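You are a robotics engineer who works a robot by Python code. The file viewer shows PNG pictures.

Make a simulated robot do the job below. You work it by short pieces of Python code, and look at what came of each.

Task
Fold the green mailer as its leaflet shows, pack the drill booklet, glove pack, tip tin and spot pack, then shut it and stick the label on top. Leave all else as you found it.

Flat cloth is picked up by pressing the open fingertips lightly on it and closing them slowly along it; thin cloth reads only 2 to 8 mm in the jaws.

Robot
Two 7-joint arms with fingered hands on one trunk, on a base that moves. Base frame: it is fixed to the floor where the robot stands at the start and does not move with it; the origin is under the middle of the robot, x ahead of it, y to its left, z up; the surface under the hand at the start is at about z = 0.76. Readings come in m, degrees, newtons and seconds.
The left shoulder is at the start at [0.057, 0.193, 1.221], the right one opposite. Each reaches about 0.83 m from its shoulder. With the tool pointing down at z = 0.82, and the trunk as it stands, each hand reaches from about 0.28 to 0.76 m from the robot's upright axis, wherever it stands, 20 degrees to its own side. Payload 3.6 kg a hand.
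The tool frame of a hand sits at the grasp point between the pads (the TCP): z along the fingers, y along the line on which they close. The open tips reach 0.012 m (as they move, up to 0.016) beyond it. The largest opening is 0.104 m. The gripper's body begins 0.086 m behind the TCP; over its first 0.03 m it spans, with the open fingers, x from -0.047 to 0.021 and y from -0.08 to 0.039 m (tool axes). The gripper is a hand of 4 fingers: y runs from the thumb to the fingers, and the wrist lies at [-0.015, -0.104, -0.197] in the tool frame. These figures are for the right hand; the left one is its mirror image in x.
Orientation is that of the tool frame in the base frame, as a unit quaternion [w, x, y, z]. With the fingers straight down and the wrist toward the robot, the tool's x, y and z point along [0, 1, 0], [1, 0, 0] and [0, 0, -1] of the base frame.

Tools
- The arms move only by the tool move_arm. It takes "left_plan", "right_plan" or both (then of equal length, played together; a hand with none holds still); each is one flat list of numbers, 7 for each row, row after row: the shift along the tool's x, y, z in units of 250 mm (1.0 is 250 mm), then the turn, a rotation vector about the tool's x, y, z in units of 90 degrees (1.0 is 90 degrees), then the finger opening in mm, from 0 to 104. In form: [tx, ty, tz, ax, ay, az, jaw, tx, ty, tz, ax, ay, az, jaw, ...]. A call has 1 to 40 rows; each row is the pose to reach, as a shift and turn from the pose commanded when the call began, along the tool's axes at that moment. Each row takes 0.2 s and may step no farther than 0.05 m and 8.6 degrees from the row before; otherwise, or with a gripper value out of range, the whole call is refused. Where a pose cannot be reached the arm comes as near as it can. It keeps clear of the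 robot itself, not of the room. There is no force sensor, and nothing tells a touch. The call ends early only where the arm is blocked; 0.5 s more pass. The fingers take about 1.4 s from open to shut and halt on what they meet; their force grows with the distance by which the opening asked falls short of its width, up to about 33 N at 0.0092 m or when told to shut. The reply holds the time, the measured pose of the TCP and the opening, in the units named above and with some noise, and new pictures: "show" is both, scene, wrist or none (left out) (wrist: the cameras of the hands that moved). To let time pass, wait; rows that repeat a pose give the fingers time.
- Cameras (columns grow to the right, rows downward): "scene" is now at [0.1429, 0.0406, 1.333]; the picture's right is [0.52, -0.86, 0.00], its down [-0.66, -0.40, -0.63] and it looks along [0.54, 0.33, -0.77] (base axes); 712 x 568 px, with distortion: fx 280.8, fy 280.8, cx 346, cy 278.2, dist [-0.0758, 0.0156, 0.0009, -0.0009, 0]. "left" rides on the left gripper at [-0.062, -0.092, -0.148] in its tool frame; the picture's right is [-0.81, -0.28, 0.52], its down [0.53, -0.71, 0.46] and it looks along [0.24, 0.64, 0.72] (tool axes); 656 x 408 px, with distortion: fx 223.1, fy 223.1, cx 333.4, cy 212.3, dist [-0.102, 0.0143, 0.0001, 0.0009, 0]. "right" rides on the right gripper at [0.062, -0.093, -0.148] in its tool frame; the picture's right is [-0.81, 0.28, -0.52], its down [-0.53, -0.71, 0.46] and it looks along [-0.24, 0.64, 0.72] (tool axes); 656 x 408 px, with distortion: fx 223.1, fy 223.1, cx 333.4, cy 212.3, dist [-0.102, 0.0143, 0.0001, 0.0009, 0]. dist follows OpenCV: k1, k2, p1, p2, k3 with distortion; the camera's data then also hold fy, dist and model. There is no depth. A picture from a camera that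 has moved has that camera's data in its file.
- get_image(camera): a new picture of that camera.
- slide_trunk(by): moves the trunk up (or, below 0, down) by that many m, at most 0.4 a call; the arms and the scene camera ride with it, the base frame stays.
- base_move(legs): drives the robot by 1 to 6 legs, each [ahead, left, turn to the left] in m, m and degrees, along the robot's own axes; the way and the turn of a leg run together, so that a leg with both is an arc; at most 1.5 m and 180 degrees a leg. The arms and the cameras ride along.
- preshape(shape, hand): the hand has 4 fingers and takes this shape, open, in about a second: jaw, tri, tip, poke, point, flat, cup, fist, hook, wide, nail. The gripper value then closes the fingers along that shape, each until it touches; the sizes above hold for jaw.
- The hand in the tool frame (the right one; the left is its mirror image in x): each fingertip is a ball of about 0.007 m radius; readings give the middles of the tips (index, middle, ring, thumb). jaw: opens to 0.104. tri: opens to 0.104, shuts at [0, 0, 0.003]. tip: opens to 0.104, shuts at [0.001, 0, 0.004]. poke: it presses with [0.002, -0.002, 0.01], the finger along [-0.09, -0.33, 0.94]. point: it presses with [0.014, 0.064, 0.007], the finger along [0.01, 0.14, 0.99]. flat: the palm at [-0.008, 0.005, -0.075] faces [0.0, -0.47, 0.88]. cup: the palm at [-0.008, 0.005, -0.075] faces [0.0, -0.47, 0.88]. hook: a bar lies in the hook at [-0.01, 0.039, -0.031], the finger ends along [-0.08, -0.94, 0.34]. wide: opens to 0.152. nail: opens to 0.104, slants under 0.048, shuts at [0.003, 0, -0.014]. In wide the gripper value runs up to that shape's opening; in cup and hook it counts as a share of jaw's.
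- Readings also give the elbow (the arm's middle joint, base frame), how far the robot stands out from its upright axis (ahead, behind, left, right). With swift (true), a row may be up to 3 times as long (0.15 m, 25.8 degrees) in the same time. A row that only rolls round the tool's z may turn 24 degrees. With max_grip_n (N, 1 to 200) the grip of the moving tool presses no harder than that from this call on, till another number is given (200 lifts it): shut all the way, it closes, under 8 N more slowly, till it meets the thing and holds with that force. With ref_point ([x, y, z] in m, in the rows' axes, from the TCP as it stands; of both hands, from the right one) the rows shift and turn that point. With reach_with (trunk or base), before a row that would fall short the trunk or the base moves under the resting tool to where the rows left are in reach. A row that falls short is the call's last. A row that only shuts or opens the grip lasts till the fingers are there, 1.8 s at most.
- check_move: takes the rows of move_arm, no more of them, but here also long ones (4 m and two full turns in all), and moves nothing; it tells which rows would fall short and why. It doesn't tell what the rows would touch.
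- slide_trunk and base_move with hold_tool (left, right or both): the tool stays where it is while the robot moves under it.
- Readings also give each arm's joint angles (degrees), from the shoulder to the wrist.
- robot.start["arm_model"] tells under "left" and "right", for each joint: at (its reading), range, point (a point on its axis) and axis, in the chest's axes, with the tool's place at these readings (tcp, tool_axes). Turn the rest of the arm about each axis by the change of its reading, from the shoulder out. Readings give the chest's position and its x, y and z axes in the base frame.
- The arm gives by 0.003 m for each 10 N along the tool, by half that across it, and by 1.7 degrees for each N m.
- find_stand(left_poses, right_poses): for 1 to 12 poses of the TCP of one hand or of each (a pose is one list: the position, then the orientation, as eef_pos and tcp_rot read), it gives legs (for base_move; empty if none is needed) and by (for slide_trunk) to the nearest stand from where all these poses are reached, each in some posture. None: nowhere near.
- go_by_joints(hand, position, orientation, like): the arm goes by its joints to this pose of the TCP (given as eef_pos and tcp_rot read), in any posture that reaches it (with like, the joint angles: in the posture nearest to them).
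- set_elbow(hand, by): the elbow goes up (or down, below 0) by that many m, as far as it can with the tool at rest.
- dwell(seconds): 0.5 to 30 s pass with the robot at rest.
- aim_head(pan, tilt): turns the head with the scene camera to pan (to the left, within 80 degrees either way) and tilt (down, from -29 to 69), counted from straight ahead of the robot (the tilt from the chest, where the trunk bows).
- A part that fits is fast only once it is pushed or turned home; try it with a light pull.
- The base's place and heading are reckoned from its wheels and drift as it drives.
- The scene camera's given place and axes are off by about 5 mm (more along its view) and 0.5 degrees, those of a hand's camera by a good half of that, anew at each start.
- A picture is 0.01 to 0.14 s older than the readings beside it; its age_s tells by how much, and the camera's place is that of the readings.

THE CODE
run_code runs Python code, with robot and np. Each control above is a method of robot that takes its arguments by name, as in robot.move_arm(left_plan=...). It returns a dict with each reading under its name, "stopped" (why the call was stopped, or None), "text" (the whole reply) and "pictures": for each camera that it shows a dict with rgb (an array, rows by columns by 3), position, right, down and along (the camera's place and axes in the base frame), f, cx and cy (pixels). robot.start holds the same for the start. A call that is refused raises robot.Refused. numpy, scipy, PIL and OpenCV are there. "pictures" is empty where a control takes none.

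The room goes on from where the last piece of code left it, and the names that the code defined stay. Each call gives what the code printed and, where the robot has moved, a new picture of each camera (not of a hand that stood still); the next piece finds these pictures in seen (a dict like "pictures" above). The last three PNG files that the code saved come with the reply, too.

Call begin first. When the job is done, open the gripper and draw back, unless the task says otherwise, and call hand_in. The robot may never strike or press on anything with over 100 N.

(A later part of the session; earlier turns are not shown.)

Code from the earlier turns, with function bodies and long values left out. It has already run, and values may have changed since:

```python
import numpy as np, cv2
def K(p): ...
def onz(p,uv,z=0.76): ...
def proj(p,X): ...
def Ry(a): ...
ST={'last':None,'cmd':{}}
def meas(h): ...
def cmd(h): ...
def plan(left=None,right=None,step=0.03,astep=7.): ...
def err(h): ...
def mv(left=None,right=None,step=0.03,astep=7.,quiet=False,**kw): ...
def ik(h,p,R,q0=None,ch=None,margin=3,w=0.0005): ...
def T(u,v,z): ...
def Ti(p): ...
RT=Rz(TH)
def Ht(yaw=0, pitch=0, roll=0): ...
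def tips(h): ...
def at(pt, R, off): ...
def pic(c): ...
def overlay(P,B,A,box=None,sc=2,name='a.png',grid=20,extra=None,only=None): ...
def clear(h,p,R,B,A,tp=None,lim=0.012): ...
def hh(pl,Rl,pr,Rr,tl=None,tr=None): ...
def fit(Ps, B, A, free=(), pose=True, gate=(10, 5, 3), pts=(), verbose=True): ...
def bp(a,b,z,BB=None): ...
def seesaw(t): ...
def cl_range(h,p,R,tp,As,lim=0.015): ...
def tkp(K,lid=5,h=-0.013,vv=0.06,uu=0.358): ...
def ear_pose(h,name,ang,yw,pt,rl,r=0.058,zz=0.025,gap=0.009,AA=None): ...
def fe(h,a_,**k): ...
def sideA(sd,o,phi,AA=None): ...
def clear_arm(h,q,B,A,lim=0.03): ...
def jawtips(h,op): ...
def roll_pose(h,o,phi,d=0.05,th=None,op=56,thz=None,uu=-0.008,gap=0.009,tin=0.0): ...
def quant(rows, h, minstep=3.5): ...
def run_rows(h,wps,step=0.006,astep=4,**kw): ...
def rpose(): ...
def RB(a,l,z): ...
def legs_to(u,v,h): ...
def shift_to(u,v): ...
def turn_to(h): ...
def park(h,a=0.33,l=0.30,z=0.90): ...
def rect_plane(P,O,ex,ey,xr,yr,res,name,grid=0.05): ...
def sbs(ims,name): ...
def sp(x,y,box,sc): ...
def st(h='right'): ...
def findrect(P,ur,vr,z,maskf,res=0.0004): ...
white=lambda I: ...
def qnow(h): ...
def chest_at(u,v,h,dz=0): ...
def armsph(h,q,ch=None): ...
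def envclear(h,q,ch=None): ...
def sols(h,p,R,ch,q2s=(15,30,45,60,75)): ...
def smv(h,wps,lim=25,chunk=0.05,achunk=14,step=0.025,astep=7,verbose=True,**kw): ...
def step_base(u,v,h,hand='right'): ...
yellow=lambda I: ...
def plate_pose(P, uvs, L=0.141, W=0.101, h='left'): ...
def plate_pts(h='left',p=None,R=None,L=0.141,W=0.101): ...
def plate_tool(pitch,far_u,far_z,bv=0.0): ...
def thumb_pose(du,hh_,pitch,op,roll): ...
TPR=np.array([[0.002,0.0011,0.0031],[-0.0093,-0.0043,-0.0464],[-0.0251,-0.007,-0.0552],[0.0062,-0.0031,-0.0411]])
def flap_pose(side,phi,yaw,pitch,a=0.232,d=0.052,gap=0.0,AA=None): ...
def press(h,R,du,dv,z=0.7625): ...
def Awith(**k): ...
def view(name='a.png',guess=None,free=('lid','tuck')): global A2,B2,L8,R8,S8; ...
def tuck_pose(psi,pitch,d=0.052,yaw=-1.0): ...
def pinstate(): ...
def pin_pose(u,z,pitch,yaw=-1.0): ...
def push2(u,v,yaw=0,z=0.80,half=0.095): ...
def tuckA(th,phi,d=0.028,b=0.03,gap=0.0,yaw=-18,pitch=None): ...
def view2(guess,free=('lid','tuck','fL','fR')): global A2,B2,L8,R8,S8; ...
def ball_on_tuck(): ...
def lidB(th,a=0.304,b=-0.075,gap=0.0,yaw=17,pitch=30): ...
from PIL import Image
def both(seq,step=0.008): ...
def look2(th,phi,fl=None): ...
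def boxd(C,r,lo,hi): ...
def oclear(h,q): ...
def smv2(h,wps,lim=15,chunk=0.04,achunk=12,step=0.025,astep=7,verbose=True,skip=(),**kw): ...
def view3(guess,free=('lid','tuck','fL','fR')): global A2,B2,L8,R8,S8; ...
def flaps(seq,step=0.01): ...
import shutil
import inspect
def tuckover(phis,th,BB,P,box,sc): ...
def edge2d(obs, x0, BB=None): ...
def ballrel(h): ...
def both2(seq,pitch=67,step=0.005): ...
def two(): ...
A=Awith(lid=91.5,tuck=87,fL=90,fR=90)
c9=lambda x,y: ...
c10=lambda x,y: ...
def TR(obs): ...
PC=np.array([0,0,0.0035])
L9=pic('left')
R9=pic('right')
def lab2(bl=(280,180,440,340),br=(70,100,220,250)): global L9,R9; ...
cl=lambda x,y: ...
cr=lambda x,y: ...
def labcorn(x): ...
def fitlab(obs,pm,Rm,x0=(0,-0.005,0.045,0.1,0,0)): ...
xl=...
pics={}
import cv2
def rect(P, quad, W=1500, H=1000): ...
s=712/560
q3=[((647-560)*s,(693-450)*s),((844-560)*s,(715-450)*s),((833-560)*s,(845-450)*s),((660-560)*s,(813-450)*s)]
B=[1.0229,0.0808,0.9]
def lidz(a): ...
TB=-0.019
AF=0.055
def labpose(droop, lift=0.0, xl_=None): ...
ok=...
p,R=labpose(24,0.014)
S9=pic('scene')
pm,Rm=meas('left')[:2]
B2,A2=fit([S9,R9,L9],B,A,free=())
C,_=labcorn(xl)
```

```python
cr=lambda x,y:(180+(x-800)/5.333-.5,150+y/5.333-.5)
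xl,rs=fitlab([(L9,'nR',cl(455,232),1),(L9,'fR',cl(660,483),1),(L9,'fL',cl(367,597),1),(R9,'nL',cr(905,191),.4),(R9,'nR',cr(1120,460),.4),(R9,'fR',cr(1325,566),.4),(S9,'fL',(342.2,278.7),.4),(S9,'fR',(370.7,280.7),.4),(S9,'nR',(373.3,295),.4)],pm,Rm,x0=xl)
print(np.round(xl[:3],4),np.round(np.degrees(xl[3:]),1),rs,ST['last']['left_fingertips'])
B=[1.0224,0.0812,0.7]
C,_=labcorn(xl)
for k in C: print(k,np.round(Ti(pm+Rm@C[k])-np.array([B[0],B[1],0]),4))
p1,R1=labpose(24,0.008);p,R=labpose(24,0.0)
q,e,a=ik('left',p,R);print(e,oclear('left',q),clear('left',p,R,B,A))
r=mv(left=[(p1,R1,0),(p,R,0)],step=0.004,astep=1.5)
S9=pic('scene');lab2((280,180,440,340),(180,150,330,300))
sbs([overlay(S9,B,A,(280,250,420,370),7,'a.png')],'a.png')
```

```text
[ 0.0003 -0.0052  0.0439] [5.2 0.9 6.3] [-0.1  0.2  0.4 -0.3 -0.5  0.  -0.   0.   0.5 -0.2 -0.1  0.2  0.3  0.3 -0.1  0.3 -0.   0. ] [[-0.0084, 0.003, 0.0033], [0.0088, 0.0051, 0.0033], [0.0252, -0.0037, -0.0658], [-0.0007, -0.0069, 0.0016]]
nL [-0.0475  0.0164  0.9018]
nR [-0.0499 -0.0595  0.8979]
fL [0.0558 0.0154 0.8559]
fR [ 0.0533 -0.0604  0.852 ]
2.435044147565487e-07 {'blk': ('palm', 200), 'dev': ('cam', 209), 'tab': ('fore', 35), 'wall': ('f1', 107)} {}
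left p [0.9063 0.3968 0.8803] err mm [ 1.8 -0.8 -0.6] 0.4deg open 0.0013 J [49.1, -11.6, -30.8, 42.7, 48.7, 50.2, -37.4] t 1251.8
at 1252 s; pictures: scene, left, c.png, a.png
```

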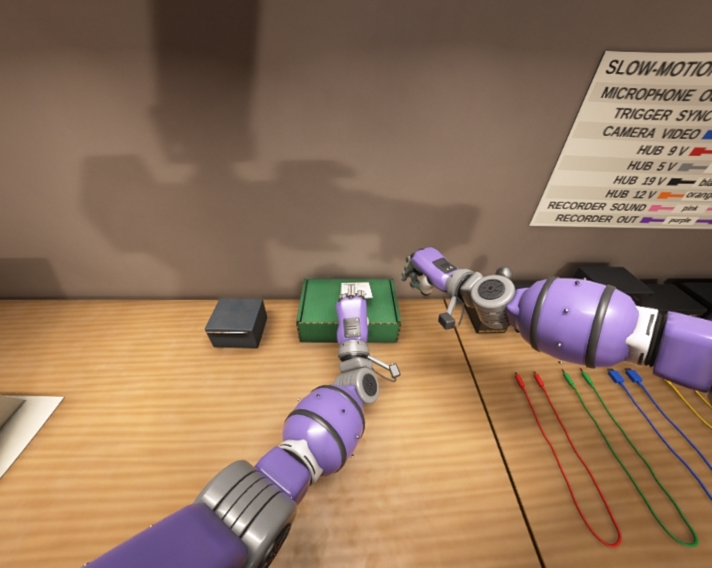

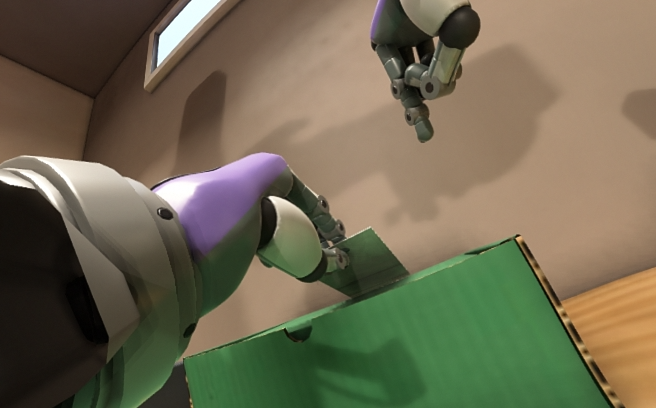

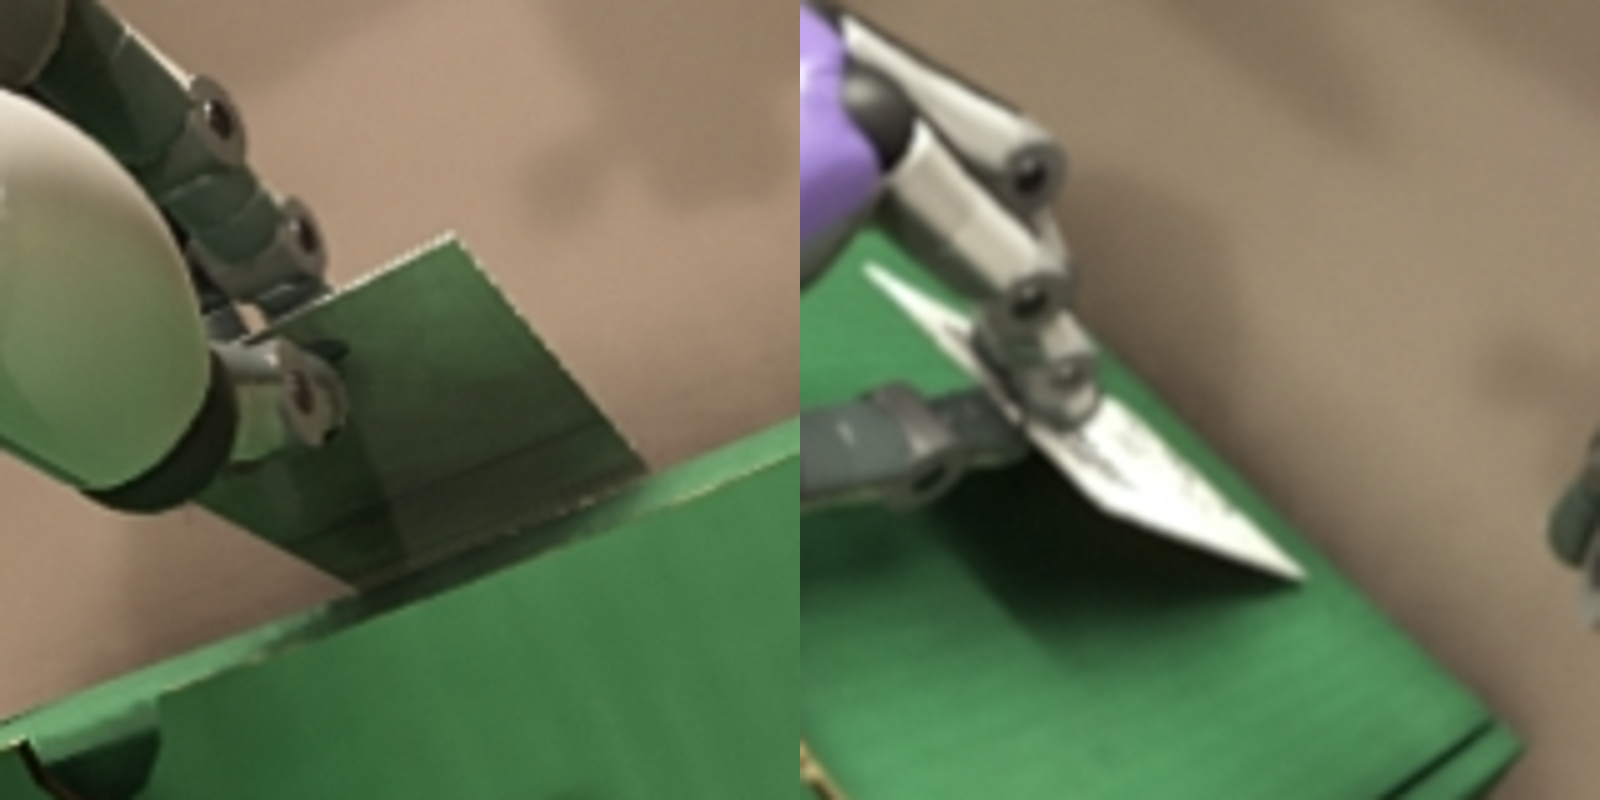

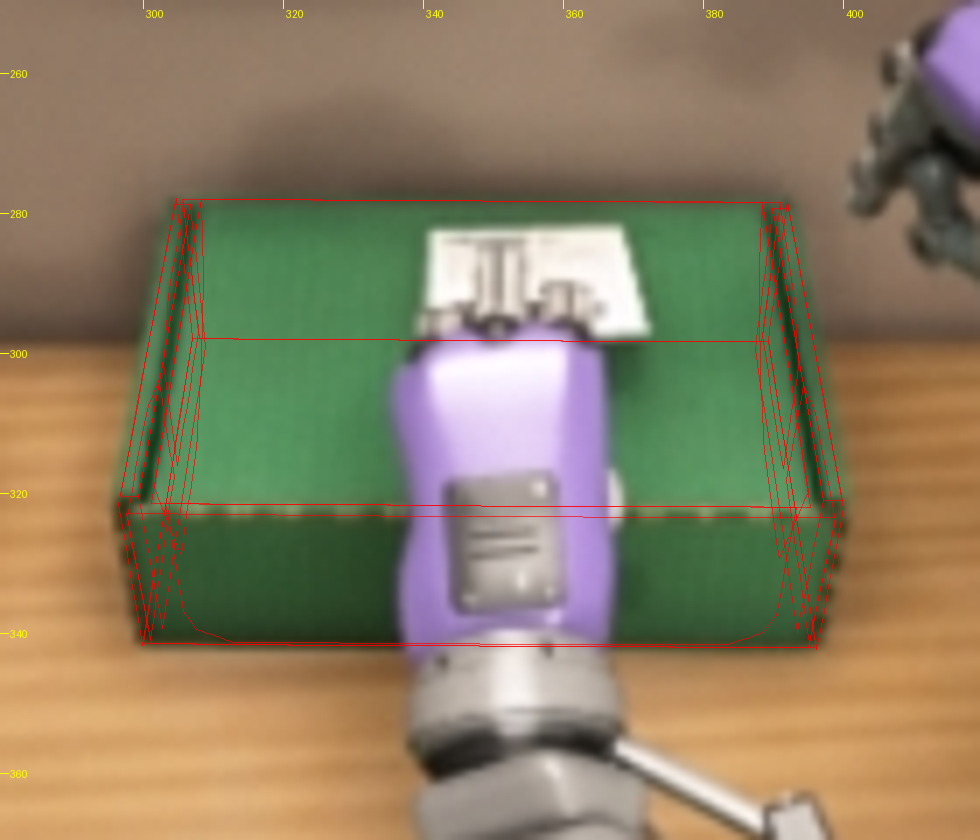

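```python
def relB(X):
    x=Ti(X);c,s=np.cos(np.radians(B[2])),np.sin(np.radians(B[2]));d=x[:2]-np.array(B[:2])
    return np.round([c*d[0]+s*d[1],-s*d[0]+c*d[1],x[2]],4)
print([relB(onz(S9,uv,0.8395)) for uv in [(341.0,282.4),(368.5,281.8)]],relB(onz(R9,cr(1308,579),0.8395)))
p0_,R0c=cmd('left')[:2]
pc0=relB(p0_+R0c@PC);print('pinch',pc0)
Lp_=np.hypot(AF-pc0[0],pc0[2]-lidz(AF));print(Lp_)
def rolled(dr,dp):
    R=RT@Ry(dp)@RT.T@R0c
    return at(bp(AF-Lp_*np.cos(np.radians(dr)),pc0[1],lidz(AF)+Lp_*np.sin(np.radians(dr)),B),R,PC),R
w=[]
for dr,dp in [(21,2.5),(17.5,5.5),(14,8)]:
    p,R=rolled(dr,dp);q,e,a=ik('left',p,R);print(dr,np.round(Ti(p),4),np.round((RT.T@R)[:,2],3),round(e,4),np.round(q),oclear('left',q)['tab'],clear('left',p,R,B,A));w.append((p,R,0))
for yaw,pitch in [(35,35),(45,35),(45,40),(55,40)]:
    Rr=Ht(yaw,pitch);pr=at(bp(0.042,TB-0.008,0.85,B),Rr,TPR[0]);q,e,a=ik('right',pr,Rr)
    print(yaw,pitch,round(e,4),np.round(q),oclear('right',q),clear('right',pr,Rr,B,A),hh(p,R,pr,Rr))
```

```text
[array([0.063 , 0.0205, 0.8395]), array([ 0.0663, -0.057 ,  0.8395])] [ 0.0648 -0.0545  0.8395]
pinch [-0.0332 -0.0183  0.8798]
0.09724685396079831
21 [0.9836 0.0625 0.875 ] [ 0.932  0.001 -0.362] 0.0 [ 47. -11. -29.  47.  50.  46. -41.] ('fore', 39) {}
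17.5 [0.9817 0.0624 0.8695] [ 0.912  0.001 -0.41 ] 0.0 [ 45. -12. -27.  51.  52.  42. -45.] ('fore', 45) {}
14 [0.9801 0.0624 0.8639] [ 0.893  0.001 -0.45 ] 0.0 [ 44. -12. -25.  53.  53.  39. -48.] ('fore', 49) {'thp-F': 12, 'th-lid': 12}
35 35 0.0 [ 78.  11. -64.  34. -34.  13.  86.] {'blk': ('f0', 238), 'dev': ('fore', 105), 'tab': ('f0', 83), 'wall': ('f2p', 17)} {'f0-lid': 3} (10, 'palm', 'cam')
45 35 0.0057 [ 83.   3. -54.  11. -37.  34.  75.] {'blk': ('f0', 238), 'dev': ('fore', 88), 'tab': ('f0', 86), 'wall': ('f2p', 18)} {'f0-lid': 3} (33, 'f0', 'thp')
45 40 0.0222 [  88.   20. -101.   50.  -90.  -14.  169.] {'blk': ('f0', 233), 'dev': ('fore', 110), 'tab': ('f0', 92), 'wall': ('f2p', 41)} {'f0-lid': 3} (33, 'f0', 'thp')
55 40 0.0222 [ 85.   6. -79.  11.  -7.  42.  65.] {'blk': ('f0', 239), 'dev': ('fore', 70), 'tab': ('f0', 93), 'wall': ('f2p', 33)} {'f0-lid': 3} (43, 'f0', 'thp')
at 1252 s; pictures: none, as the robot has not moved
```

```python
AF=0.050
w=[(p0_+np.array([0,0,0.003]),R0c,0),(T(*(Ti(p0_)+np.array([-0.005,0,0.003]))),R0c,0)]
for dr,dp in [(23.5,0.3),(21,2.5),(17.5,5.5),(14,8)]:
    p,R=rolled(dr,dp);w.append((p,R,0))
r=mv(left=w,step=0.004,astep=2)
print(tips('left'),ST['last']['left_fingertips'])
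S9=pic('scene');lab2((280,180,440,340),(150,170,300,320))
sbs([overlay(S9,B,A,(280,250,420,370),7,'a.png')],'a.png')
```

```text
left p [0.8952 0.393  0.8642] err mm [ 0.9 -0.7  0.4] 0.2deg open 0.0025 J [48.3, -4.5, -44.7, 53.8, 77.6, 48.3, -55.0] t 1254.5
[[0.9803 0.0528 0.8665]
 [0.9797 0.071  0.8674]
 [0.9139 0.0858 0.8879]
 [0.9745 0.0593 0.8561]] [[-0.009, 0.0031, 0.003], [0.009, 0.0057, 0.0021], [0.0252, -0.0037, -0.0658], [-0.0012, -0.008, 0.0025]]
at 1254 s; pictures: scene, left, c.png, a.png
```

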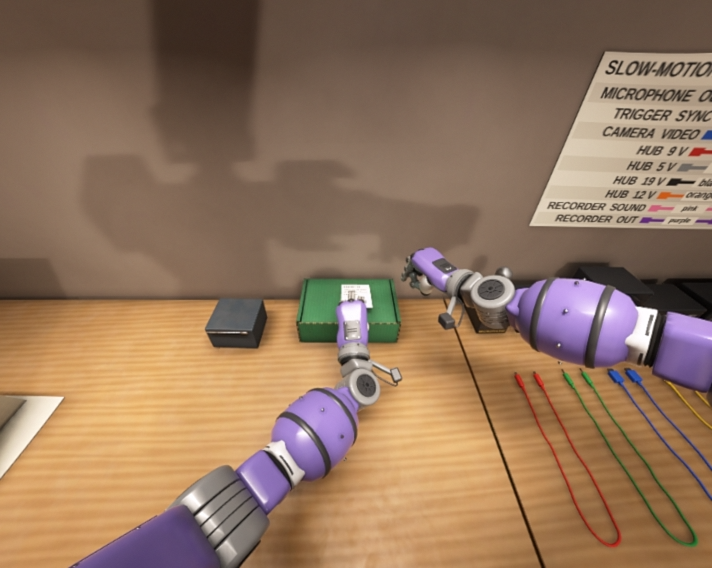

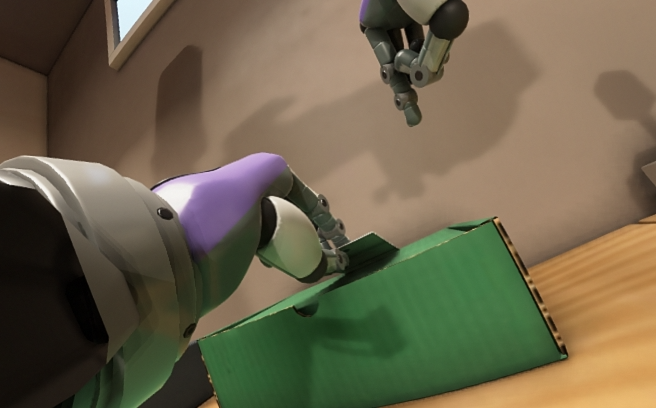

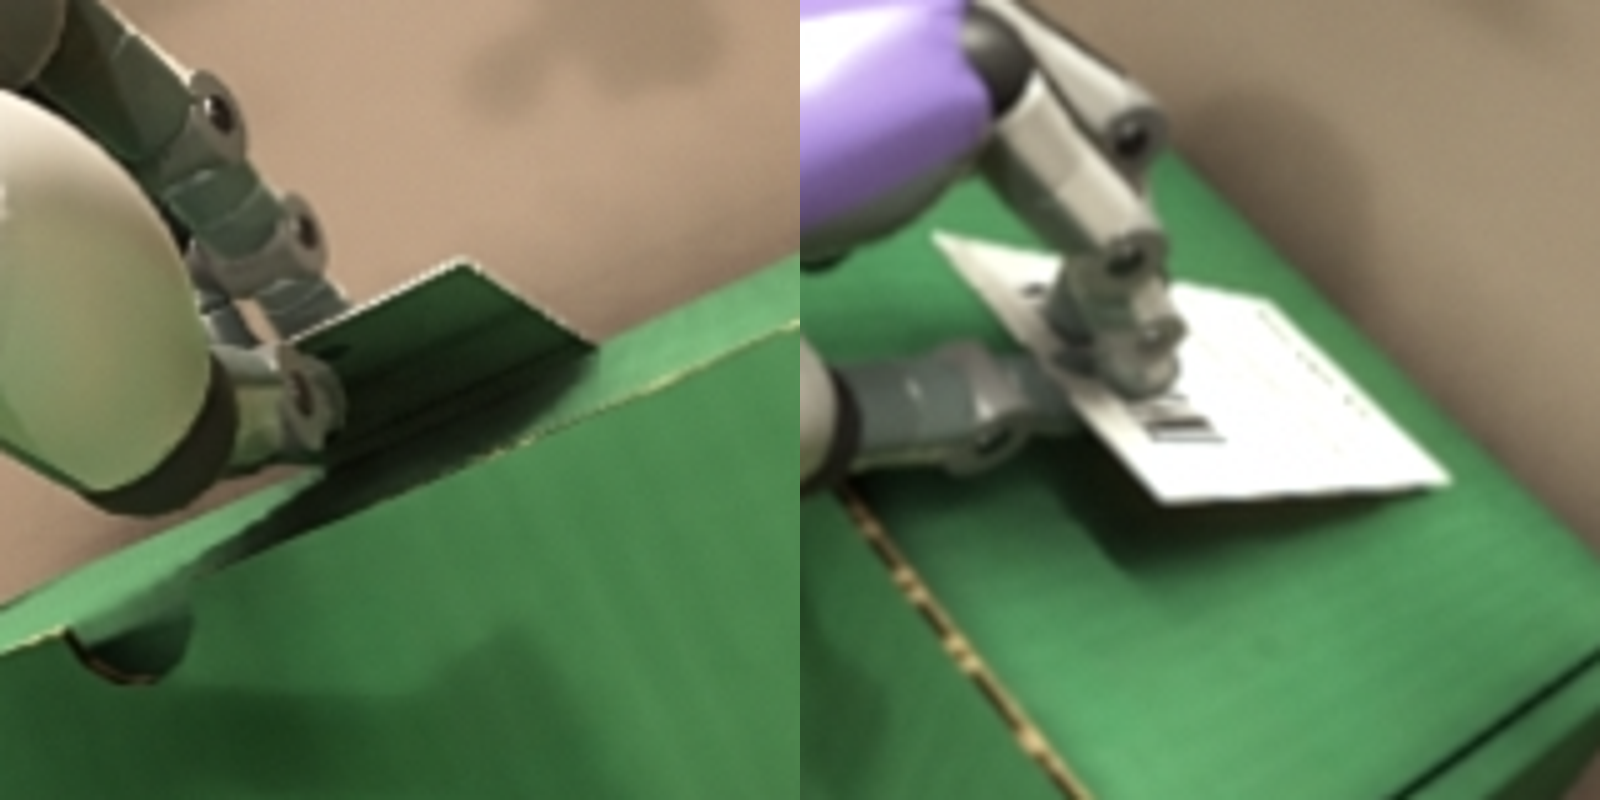

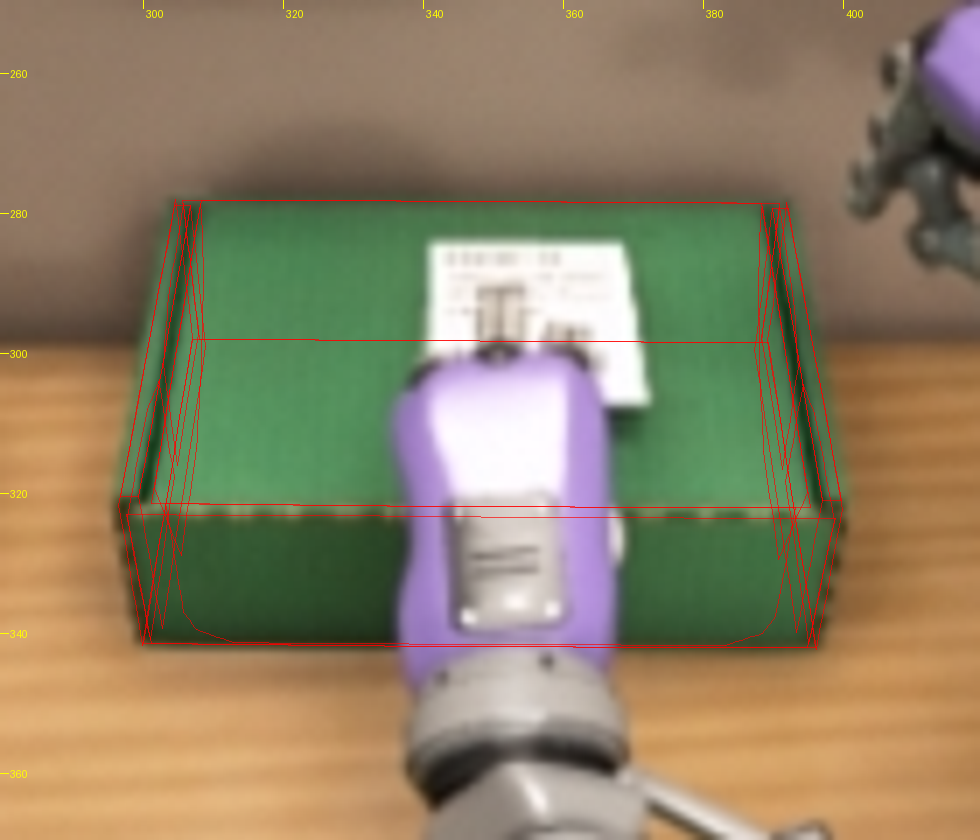

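```python
print([relB(onz(S9,uv,0.8395)) for uv in [(280+429/7-.5,250+242/7-.5),(280+624/7-.5,250+244/7-.5)]])
pl,Rl=cmd('left')[:2]
best=[]
for yaw,pitch in [(38,35),(40,33),(42,32),(40,30)]:
    Rr=Ht(yaw,pitch);pr=at(bp(0.040,TB-0.012,0.85,B),Rr,TPR[0]);q,e,a=ik('right',pr,Rr)
    print(yaw,pitch,round(e,4),np.round(q),oclear('right',q)['wall'],oclear('right',q)['dev'],hh(pl,Rl,pr,Rr))
```

```text
[array([0.0564, 0.021 , 0.8395]), array([ 0.0558, -0.0569,  0.8395])]
38 35 0.0 [ 80.  10. -65.  28. -29.  20.  80.] ('f2p', 17) ('fore', 97) (23, 'palm', 'cam')
40 33 0.0 [ 83.   8. -70.  22. -27.  24.  82.] ('f2p', 15) ('fore', 96) (28, 'palm', 'cam')
42 32 0.0008 [ 85.   4. -74.  11. -21.  31.  78.] ('f2p', 14) ('fore', 94) (33, 'palm', 'cam')
40 30 0.0 [ 85.   8. -75.  23. -29.  23.  89.] ('f2p', 12) ('fore', 103) (27, 'palm', 'cam')
at 1254 s; pictures: none, as the robot has not moved
```

```python
Rr=Ht(38,35)
def rp(a,b,z,R=None):
    R=Rr if R is None else R
    return at(bp(a,b,z,B),R,TPR[0])
wps=[(rp(0.03,-0.07,0.90),Rr,0),(rp(0.040,TB-0.012,0.875),Rr,0),(rp(0.040,TB-0.012,0.858),Rr,0)]
rows=plan(right=wps,step=0.02,astep=5)['right']
m=min(hh(pl,Rl,p,R) for p,R,j in rows);print(m)
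if m[0]>15:
    ok=smv2('right',wps,lim=10,chunk=0.04)
    print(ballrel('right'))
    d=np.array([0.040,TB-0.012,0.8485])-ballrel('right');print(d)
    p=T(*(Ti(cmd('right')[0])+d))
    r=mv(right=[(p,Rr,0)],step=0.003)
    print(ballrel('right'),ST['last']['right_fingertips'][0],tips('left'))
    S9=pic('scene');lab2((280,180,440,340),(230,160,380,310))
```

```text
(25, 'palm', 'cam')
[ 1.011 -0.031  0.927] [ 88.  42. -89.  77. -41.  -7. 118.] (74, 'wall', 'f2p')
[ 1.032 -0.011  0.915] [ 85.  35. -82.  67. -44.   1. 116.] (53, 'wall', 'f2p')
[1.052 0.008 0.902] [ 82.  27. -72.  54. -46.  11. 109.] (30, 'wall', 'f2p')
[1.057 0.028 0.889] [ 80.  22. -70.  49. -46.  12. 106.] (26, 'wall', 'f2p')
[1.062 0.047 0.877] [ 79.  17. -65.  42. -46.  14. 100.] (22, 'wall', 'f2p')
[1.062 0.047 0.86 ] [ 77.  13. -59.  36. -45.  17.  92.] (21, 'wall', 'f2p')
[ 0.0365 -0.0321  0.8568]
[ 0.0035  0.0011 -0.0083]
right p [0.9832 0.4101 0.8529] err mm [-0.7 -1.7  1.3] 0.3deg open 0.0 J [77.6, 8.7, -53.9, 27.7, -44.0, 21.1, 85.5] t 1260.3
[ 0.0417 -0.0319  0.8502] [0.0019, -0.0001, 0.0032] [[0.9808 0.0531 0.8664]
 [0.9795 0.0712 0.8669]
 [0.9137 0.0859 0.8874]
 [0.9737 0.0595 0.8552]]
at 1260 s; pictures: scene, right, c.png
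```

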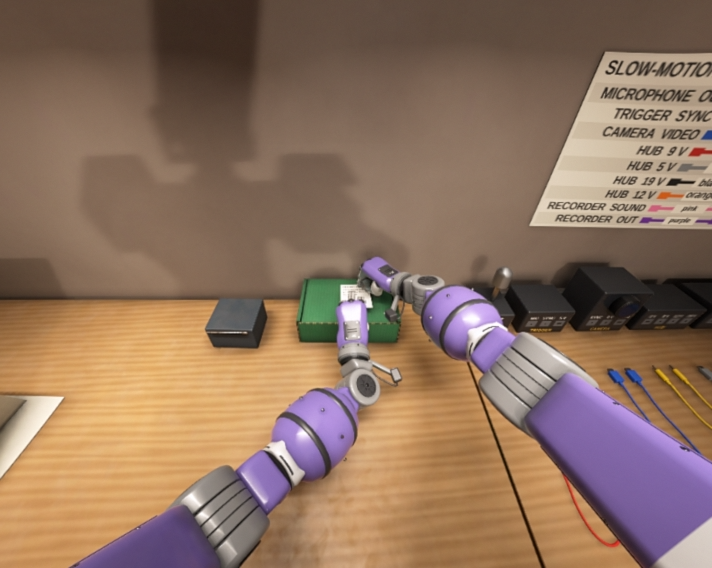

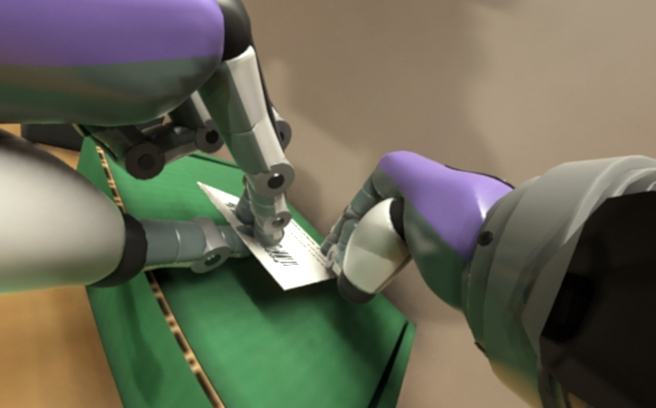

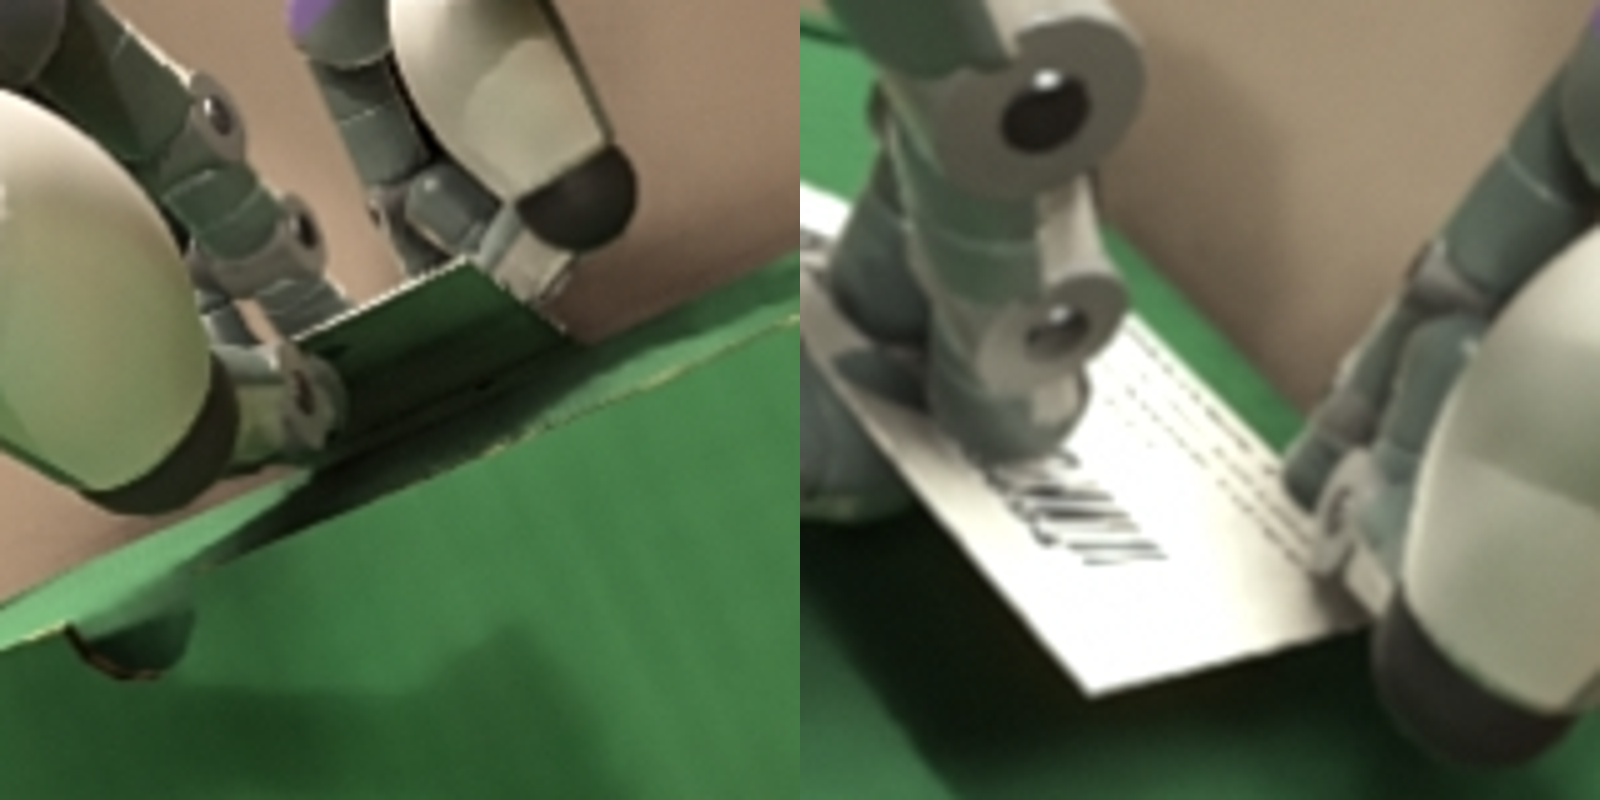

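```python
pr=cmd('right')[0].copy();pl,Rl=cmd('left')[:2];pl=pl.copy()
dz=lambda z:np.array([0,0,z])
sh=lambda p,du,dv,dz_:T(*(Ti(p)+np.array([du,dv,dz_])))
r=mv(right=[(pr+dz(-0.002),Rr,0)],step=0.003)
r=mv(left=[(pl,Rl,11)],right=[(pr+dz(-0.003),Rr,0)],step=0.003)
print(ballrel('right'),ST['last']['right_fingertips'][0],tips('left'))
lab2((280,180,440,340),(180,160,380,360));shutil.copy('c.png','b.png')
r=mv(left=[(sh(pl,-0.008,0,0),Rl,11),(sh(pl,-0.018,0,0),Rl,11),(sh(pl,-0.03,0,0.004),Rl,11)],right=[(pr+dz(-0.004),Rr,0),(pr+dz(-0.0055),Rr,0),(pr+dz(-0.0065),Rr,0)],step=0.004)
print(ballrel('right'),ST['last']['right_fingertips'][0],tips('left'))
S9=pic('scene');lab2((280,180,440,340),(180,160,380,360))
```

```text
right p [0.9831 0.4109 0.8497] err mm [-0.8 -0.9  0.1] 0.4deg open 0.0 J [77.7, 8.0, -53.0, 26.3, -43.7, 21.8, 84.2] t 1260.9
left p [0.8941 0.3935 0.8632] err mm [-0.2 -0.2 -0.6] 0.3deg open 0.0111 J [48.3, -4.5, -44.7, 53.7, 77.5, 48.4, -54.9] t 1262.1
right p [0.9835 0.4112 0.8493] err mm [-0.4 -0.6  0.7] 0.4deg open 0.0 J [77.9, 7.5, -52.4, 25.2, -43.5, 22.3, 83.3] t 1262.1
[ 0.0424 -0.0293  0.847 ] [0.0032, 0.001, 0.0035] [[0.9824 0.0545 0.8699]
 [0.9805 0.0718 0.8693]
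 [0.9131 0.0866 0.887 ]
 [0.971  0.0606 0.8506]]
left p [0.8671 0.3822 0.8668] err mm [ 1.  -1.2 -1. ] 0.4deg open 0.0123 J [44.3, -0.4, -48.9, 64.2, 84.0, 51.1, -61.7] t 1264.3
right p [0.9827 0.4115 0.8467] err mm [-1.2 -0.3  1.6] 0.5deg open 0.0 J [78.1, 6.4, -50.8, 22.8, -42.9, 23.4, 80.8] t 1264.3
[ 0.0418 -0.0287  0.8444] [0.0032, 0.001, 0.0035] [[0.9545 0.0534 0.8769]
 [0.9531 0.0715 0.8757]
 [0.8925 0.0849 0.8825]
 [0.942  0.0596 0.8536]]
at 1264 s; pictures: scene, right, left, b.png, c.png
```

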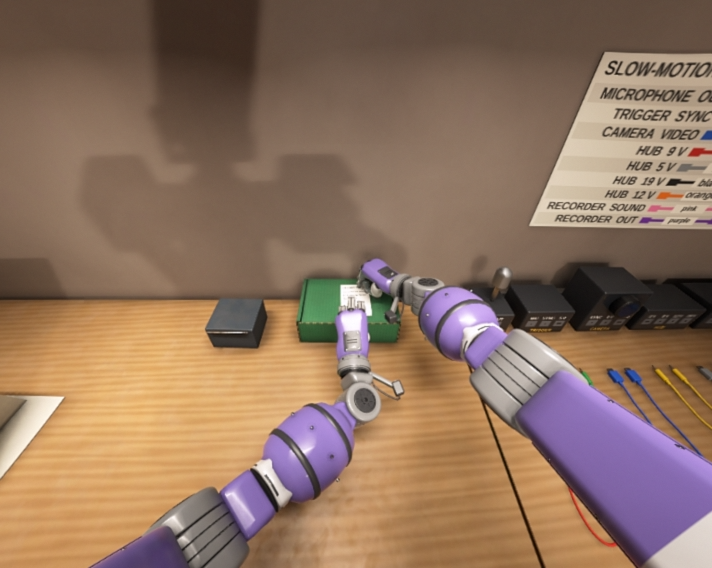

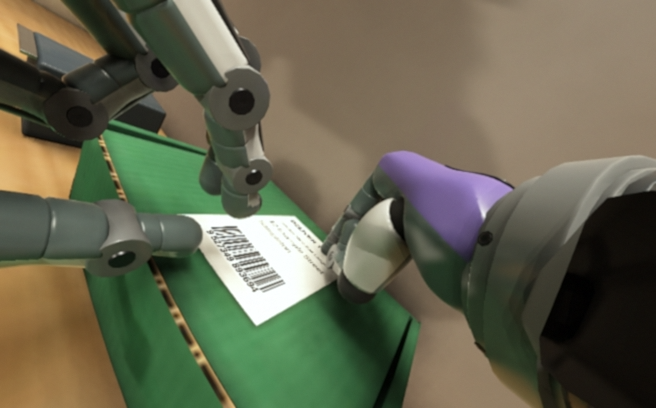

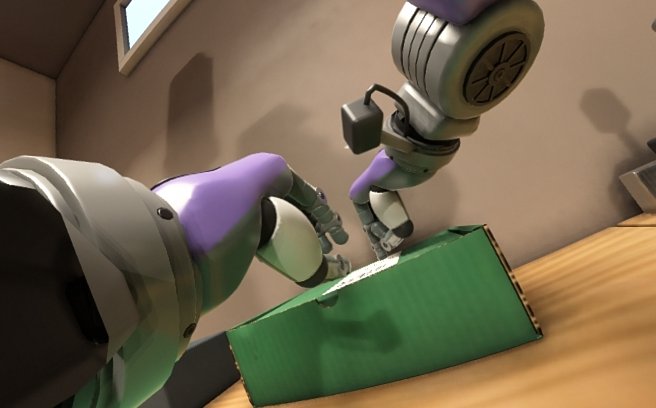

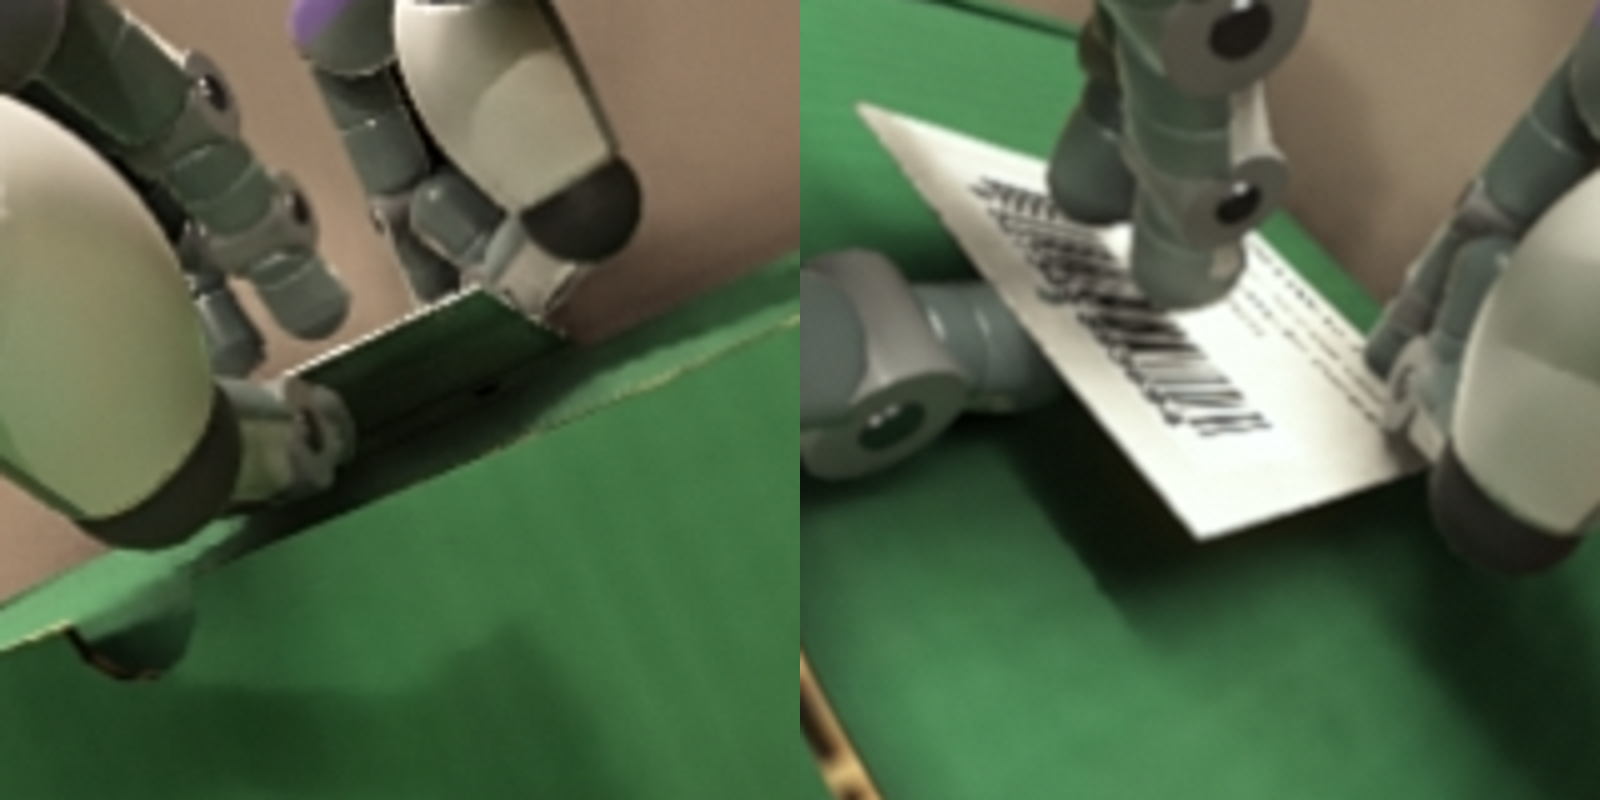

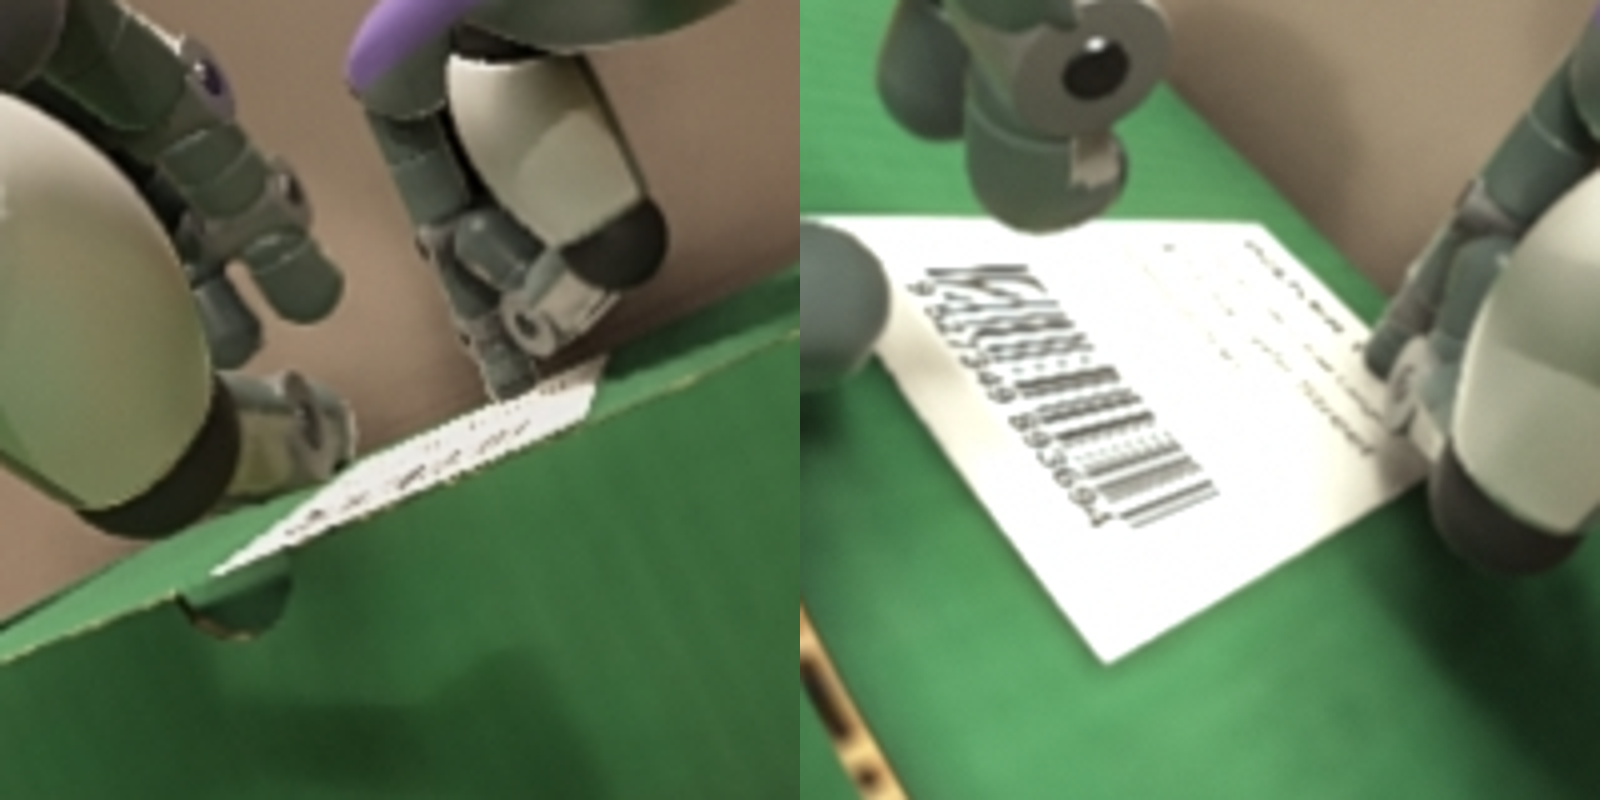

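```python
pl,Rl=cmd('left')[:2];pr=cmd('right')[0].copy()
wps=[(sh(pl,-0.005,0.04,0.015),Rl,11),(T(0.92,0.20,0.92),Ht(-15,52),11)]
rows=plan(left=wps,step=0.02,astep=5)['left'];print(min(hh(p,R,pr,Rr) for p,R,j in rows))
ok=smv2('left',wps,chunk=0.05)
r=mv(right=[(pr+dz(0.012),Rr,0),(sh(pr,-0.02,-0.06,0.04),Rr,0)],step=0.01)
S9=pic('scene');L9=pic('left');R9=pic('right')
B2,A2=fit([S9,R9,L9],B,A,free=())
sbs([overlay(S9,B2,A2,(280,250,420,370),7,'a.png')],'a.png')
```

```text
(39, 'f0p', 'cam')
[0.94  0.102 0.883] [ 41.   6. -45.  75.  88.  47. -67.] (70, 'tab', 'fore')
[0.933 0.135 0.895] [ 38.  15. -42.  87.  99.  36. -76.] (91, 'tab', 'fore')
[0.927 0.167 0.908] [ 38.  25. -40.  96. 116.  29. -87.] (114, 'tab', 'fore')
[0.92 0.2  0.92] [ 41.  36. -42. 101. 131.  24. -92.] (106, 'blk', 'thp')
right p [0.9868 0.347  0.8844] err mm [ 1.1 -1.6 -0.7] 0.5deg open 0.0 J [77.6, 27.4, -66.7, 52.9, -45.3, 14.0, 103.3] t 1270.4
B [1.023, 0.0802, 1.3524] A {'F': 87.0, 'K': 90.0, 'lid': 91.5, 'fL': 90.0, 'eKL': 90.0, 'eFL': 90.0, 'eKR': 90.0, 'eFR': 90.0, 'oR': 90.0, 'sR': 90.0, 'iR': 90.0, 'oL': 90.0, 'sL': 90.0, 'iL': 90.0, 'fR': 90.0, 'tuck': 87.0} n [400, 149, 277] med 0.54
at 1270 s; pictures: scene, right, left, a.png
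```

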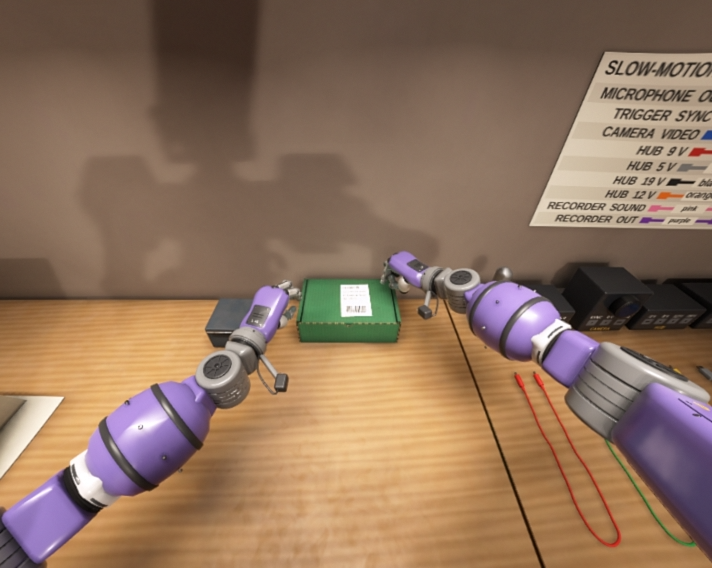

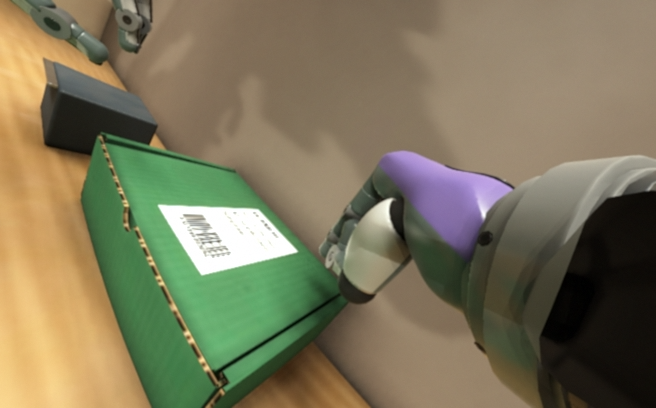

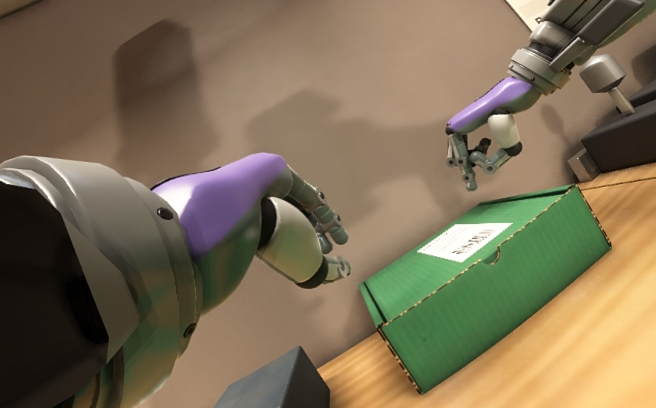

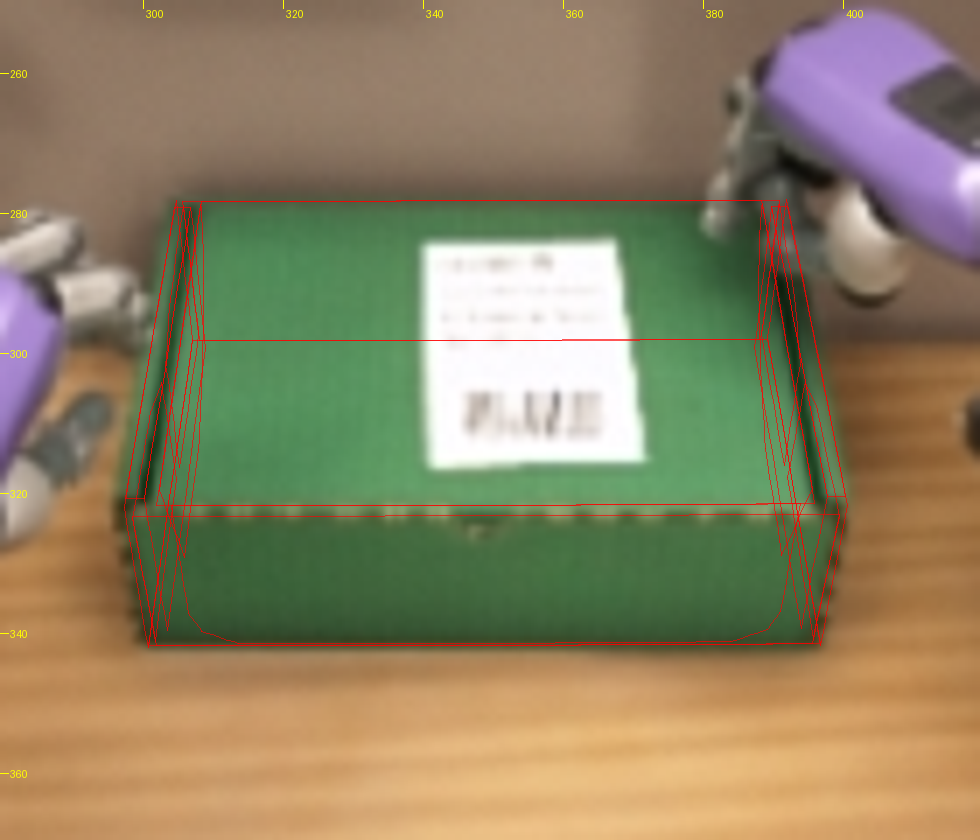

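```python
B=[1.0227,0.0808,1.0]
Rr=Ht(25,28)
for a_,b_ in [(0,-0.018),(0.043,0.008),(0.043,-0.044),(-0.044,0.006)]:
    p=rp(a_,b_,0.842);q,e,a=ik('right',p,Rr);print(a_,b_,round(e,4),np.round(q),oclear('right',q)['wall'],oclear('right',q)['dev'],hh(*cmd('left')[:2],p,Rr))
ok=smv2('right',[(rp(0,-0.018,0.868),Rr,0),(rp(0,-0.018,0.852),Rr,0)],lim=8,verbose=False)
for z in (0.846,0.843,0.840,0.837):
    r=mv(right=[(rp(0,-0.018,z),Rr,0)]*1,step=0.003,quiet=True)
    robot.dwell(seconds=0.5)
    r=mv(right=[(rp(0,-0.018,z),Rr,0)]*1,step=0.003,quiet=True)
    print(z,np.round(ballrel('right'),4),np.round(Ti(err('right')[0])*1000,1),ST['last']['right_fingertips'][0])
lab2((400,130,600,330),(180,160,380,360))
```

```text
0 -0.018 0.0 [ 88.  21. -97.  61.  -8. -19.  93.] ('f2p', 57) ('fore', 137) (120, 'f0p', 'cam')
0.043 0.008 0.0 [  90.    7. -102.   37.  -12.   -8.  104.] ('f2p', 14) ('fore', 156) (83, 'f0', 'cam')
0.043 -0.044 0.0 [  90.   15. -100.   42.  -20.   -6.  109.] ('f2p', 13) ('fore', 119) (133, 'f0', 'cam')
-0.044 0.006 0.0 [ 83.  24. -92.  75.  -8. -29.  86.] ('f2p', 101) ('fore', 160) (85, 'cam', 'cam')
0.846 [-0.0009 -0.0179  0.8447] [-1.4 -0.  -1. ] [0.0019, 0.0014, 0.0036]
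0.843 [ 0.0003 -0.0173  0.8455] [0.8 0.9 2.1] [0.0021, 0.0008, 0.0025]
0.84 [-0.0052 -0.0183  0.8435] [0.8 1.6 4.6] [0.0027, -0.0049, 0.0011]
0.837 [-0.0053 -0.0178  0.846 ] [ 0.6  2.2 10. ] [0.0026, -0.0049, 0.001]
at 1280 s; pictures: scene, right, c.png
```

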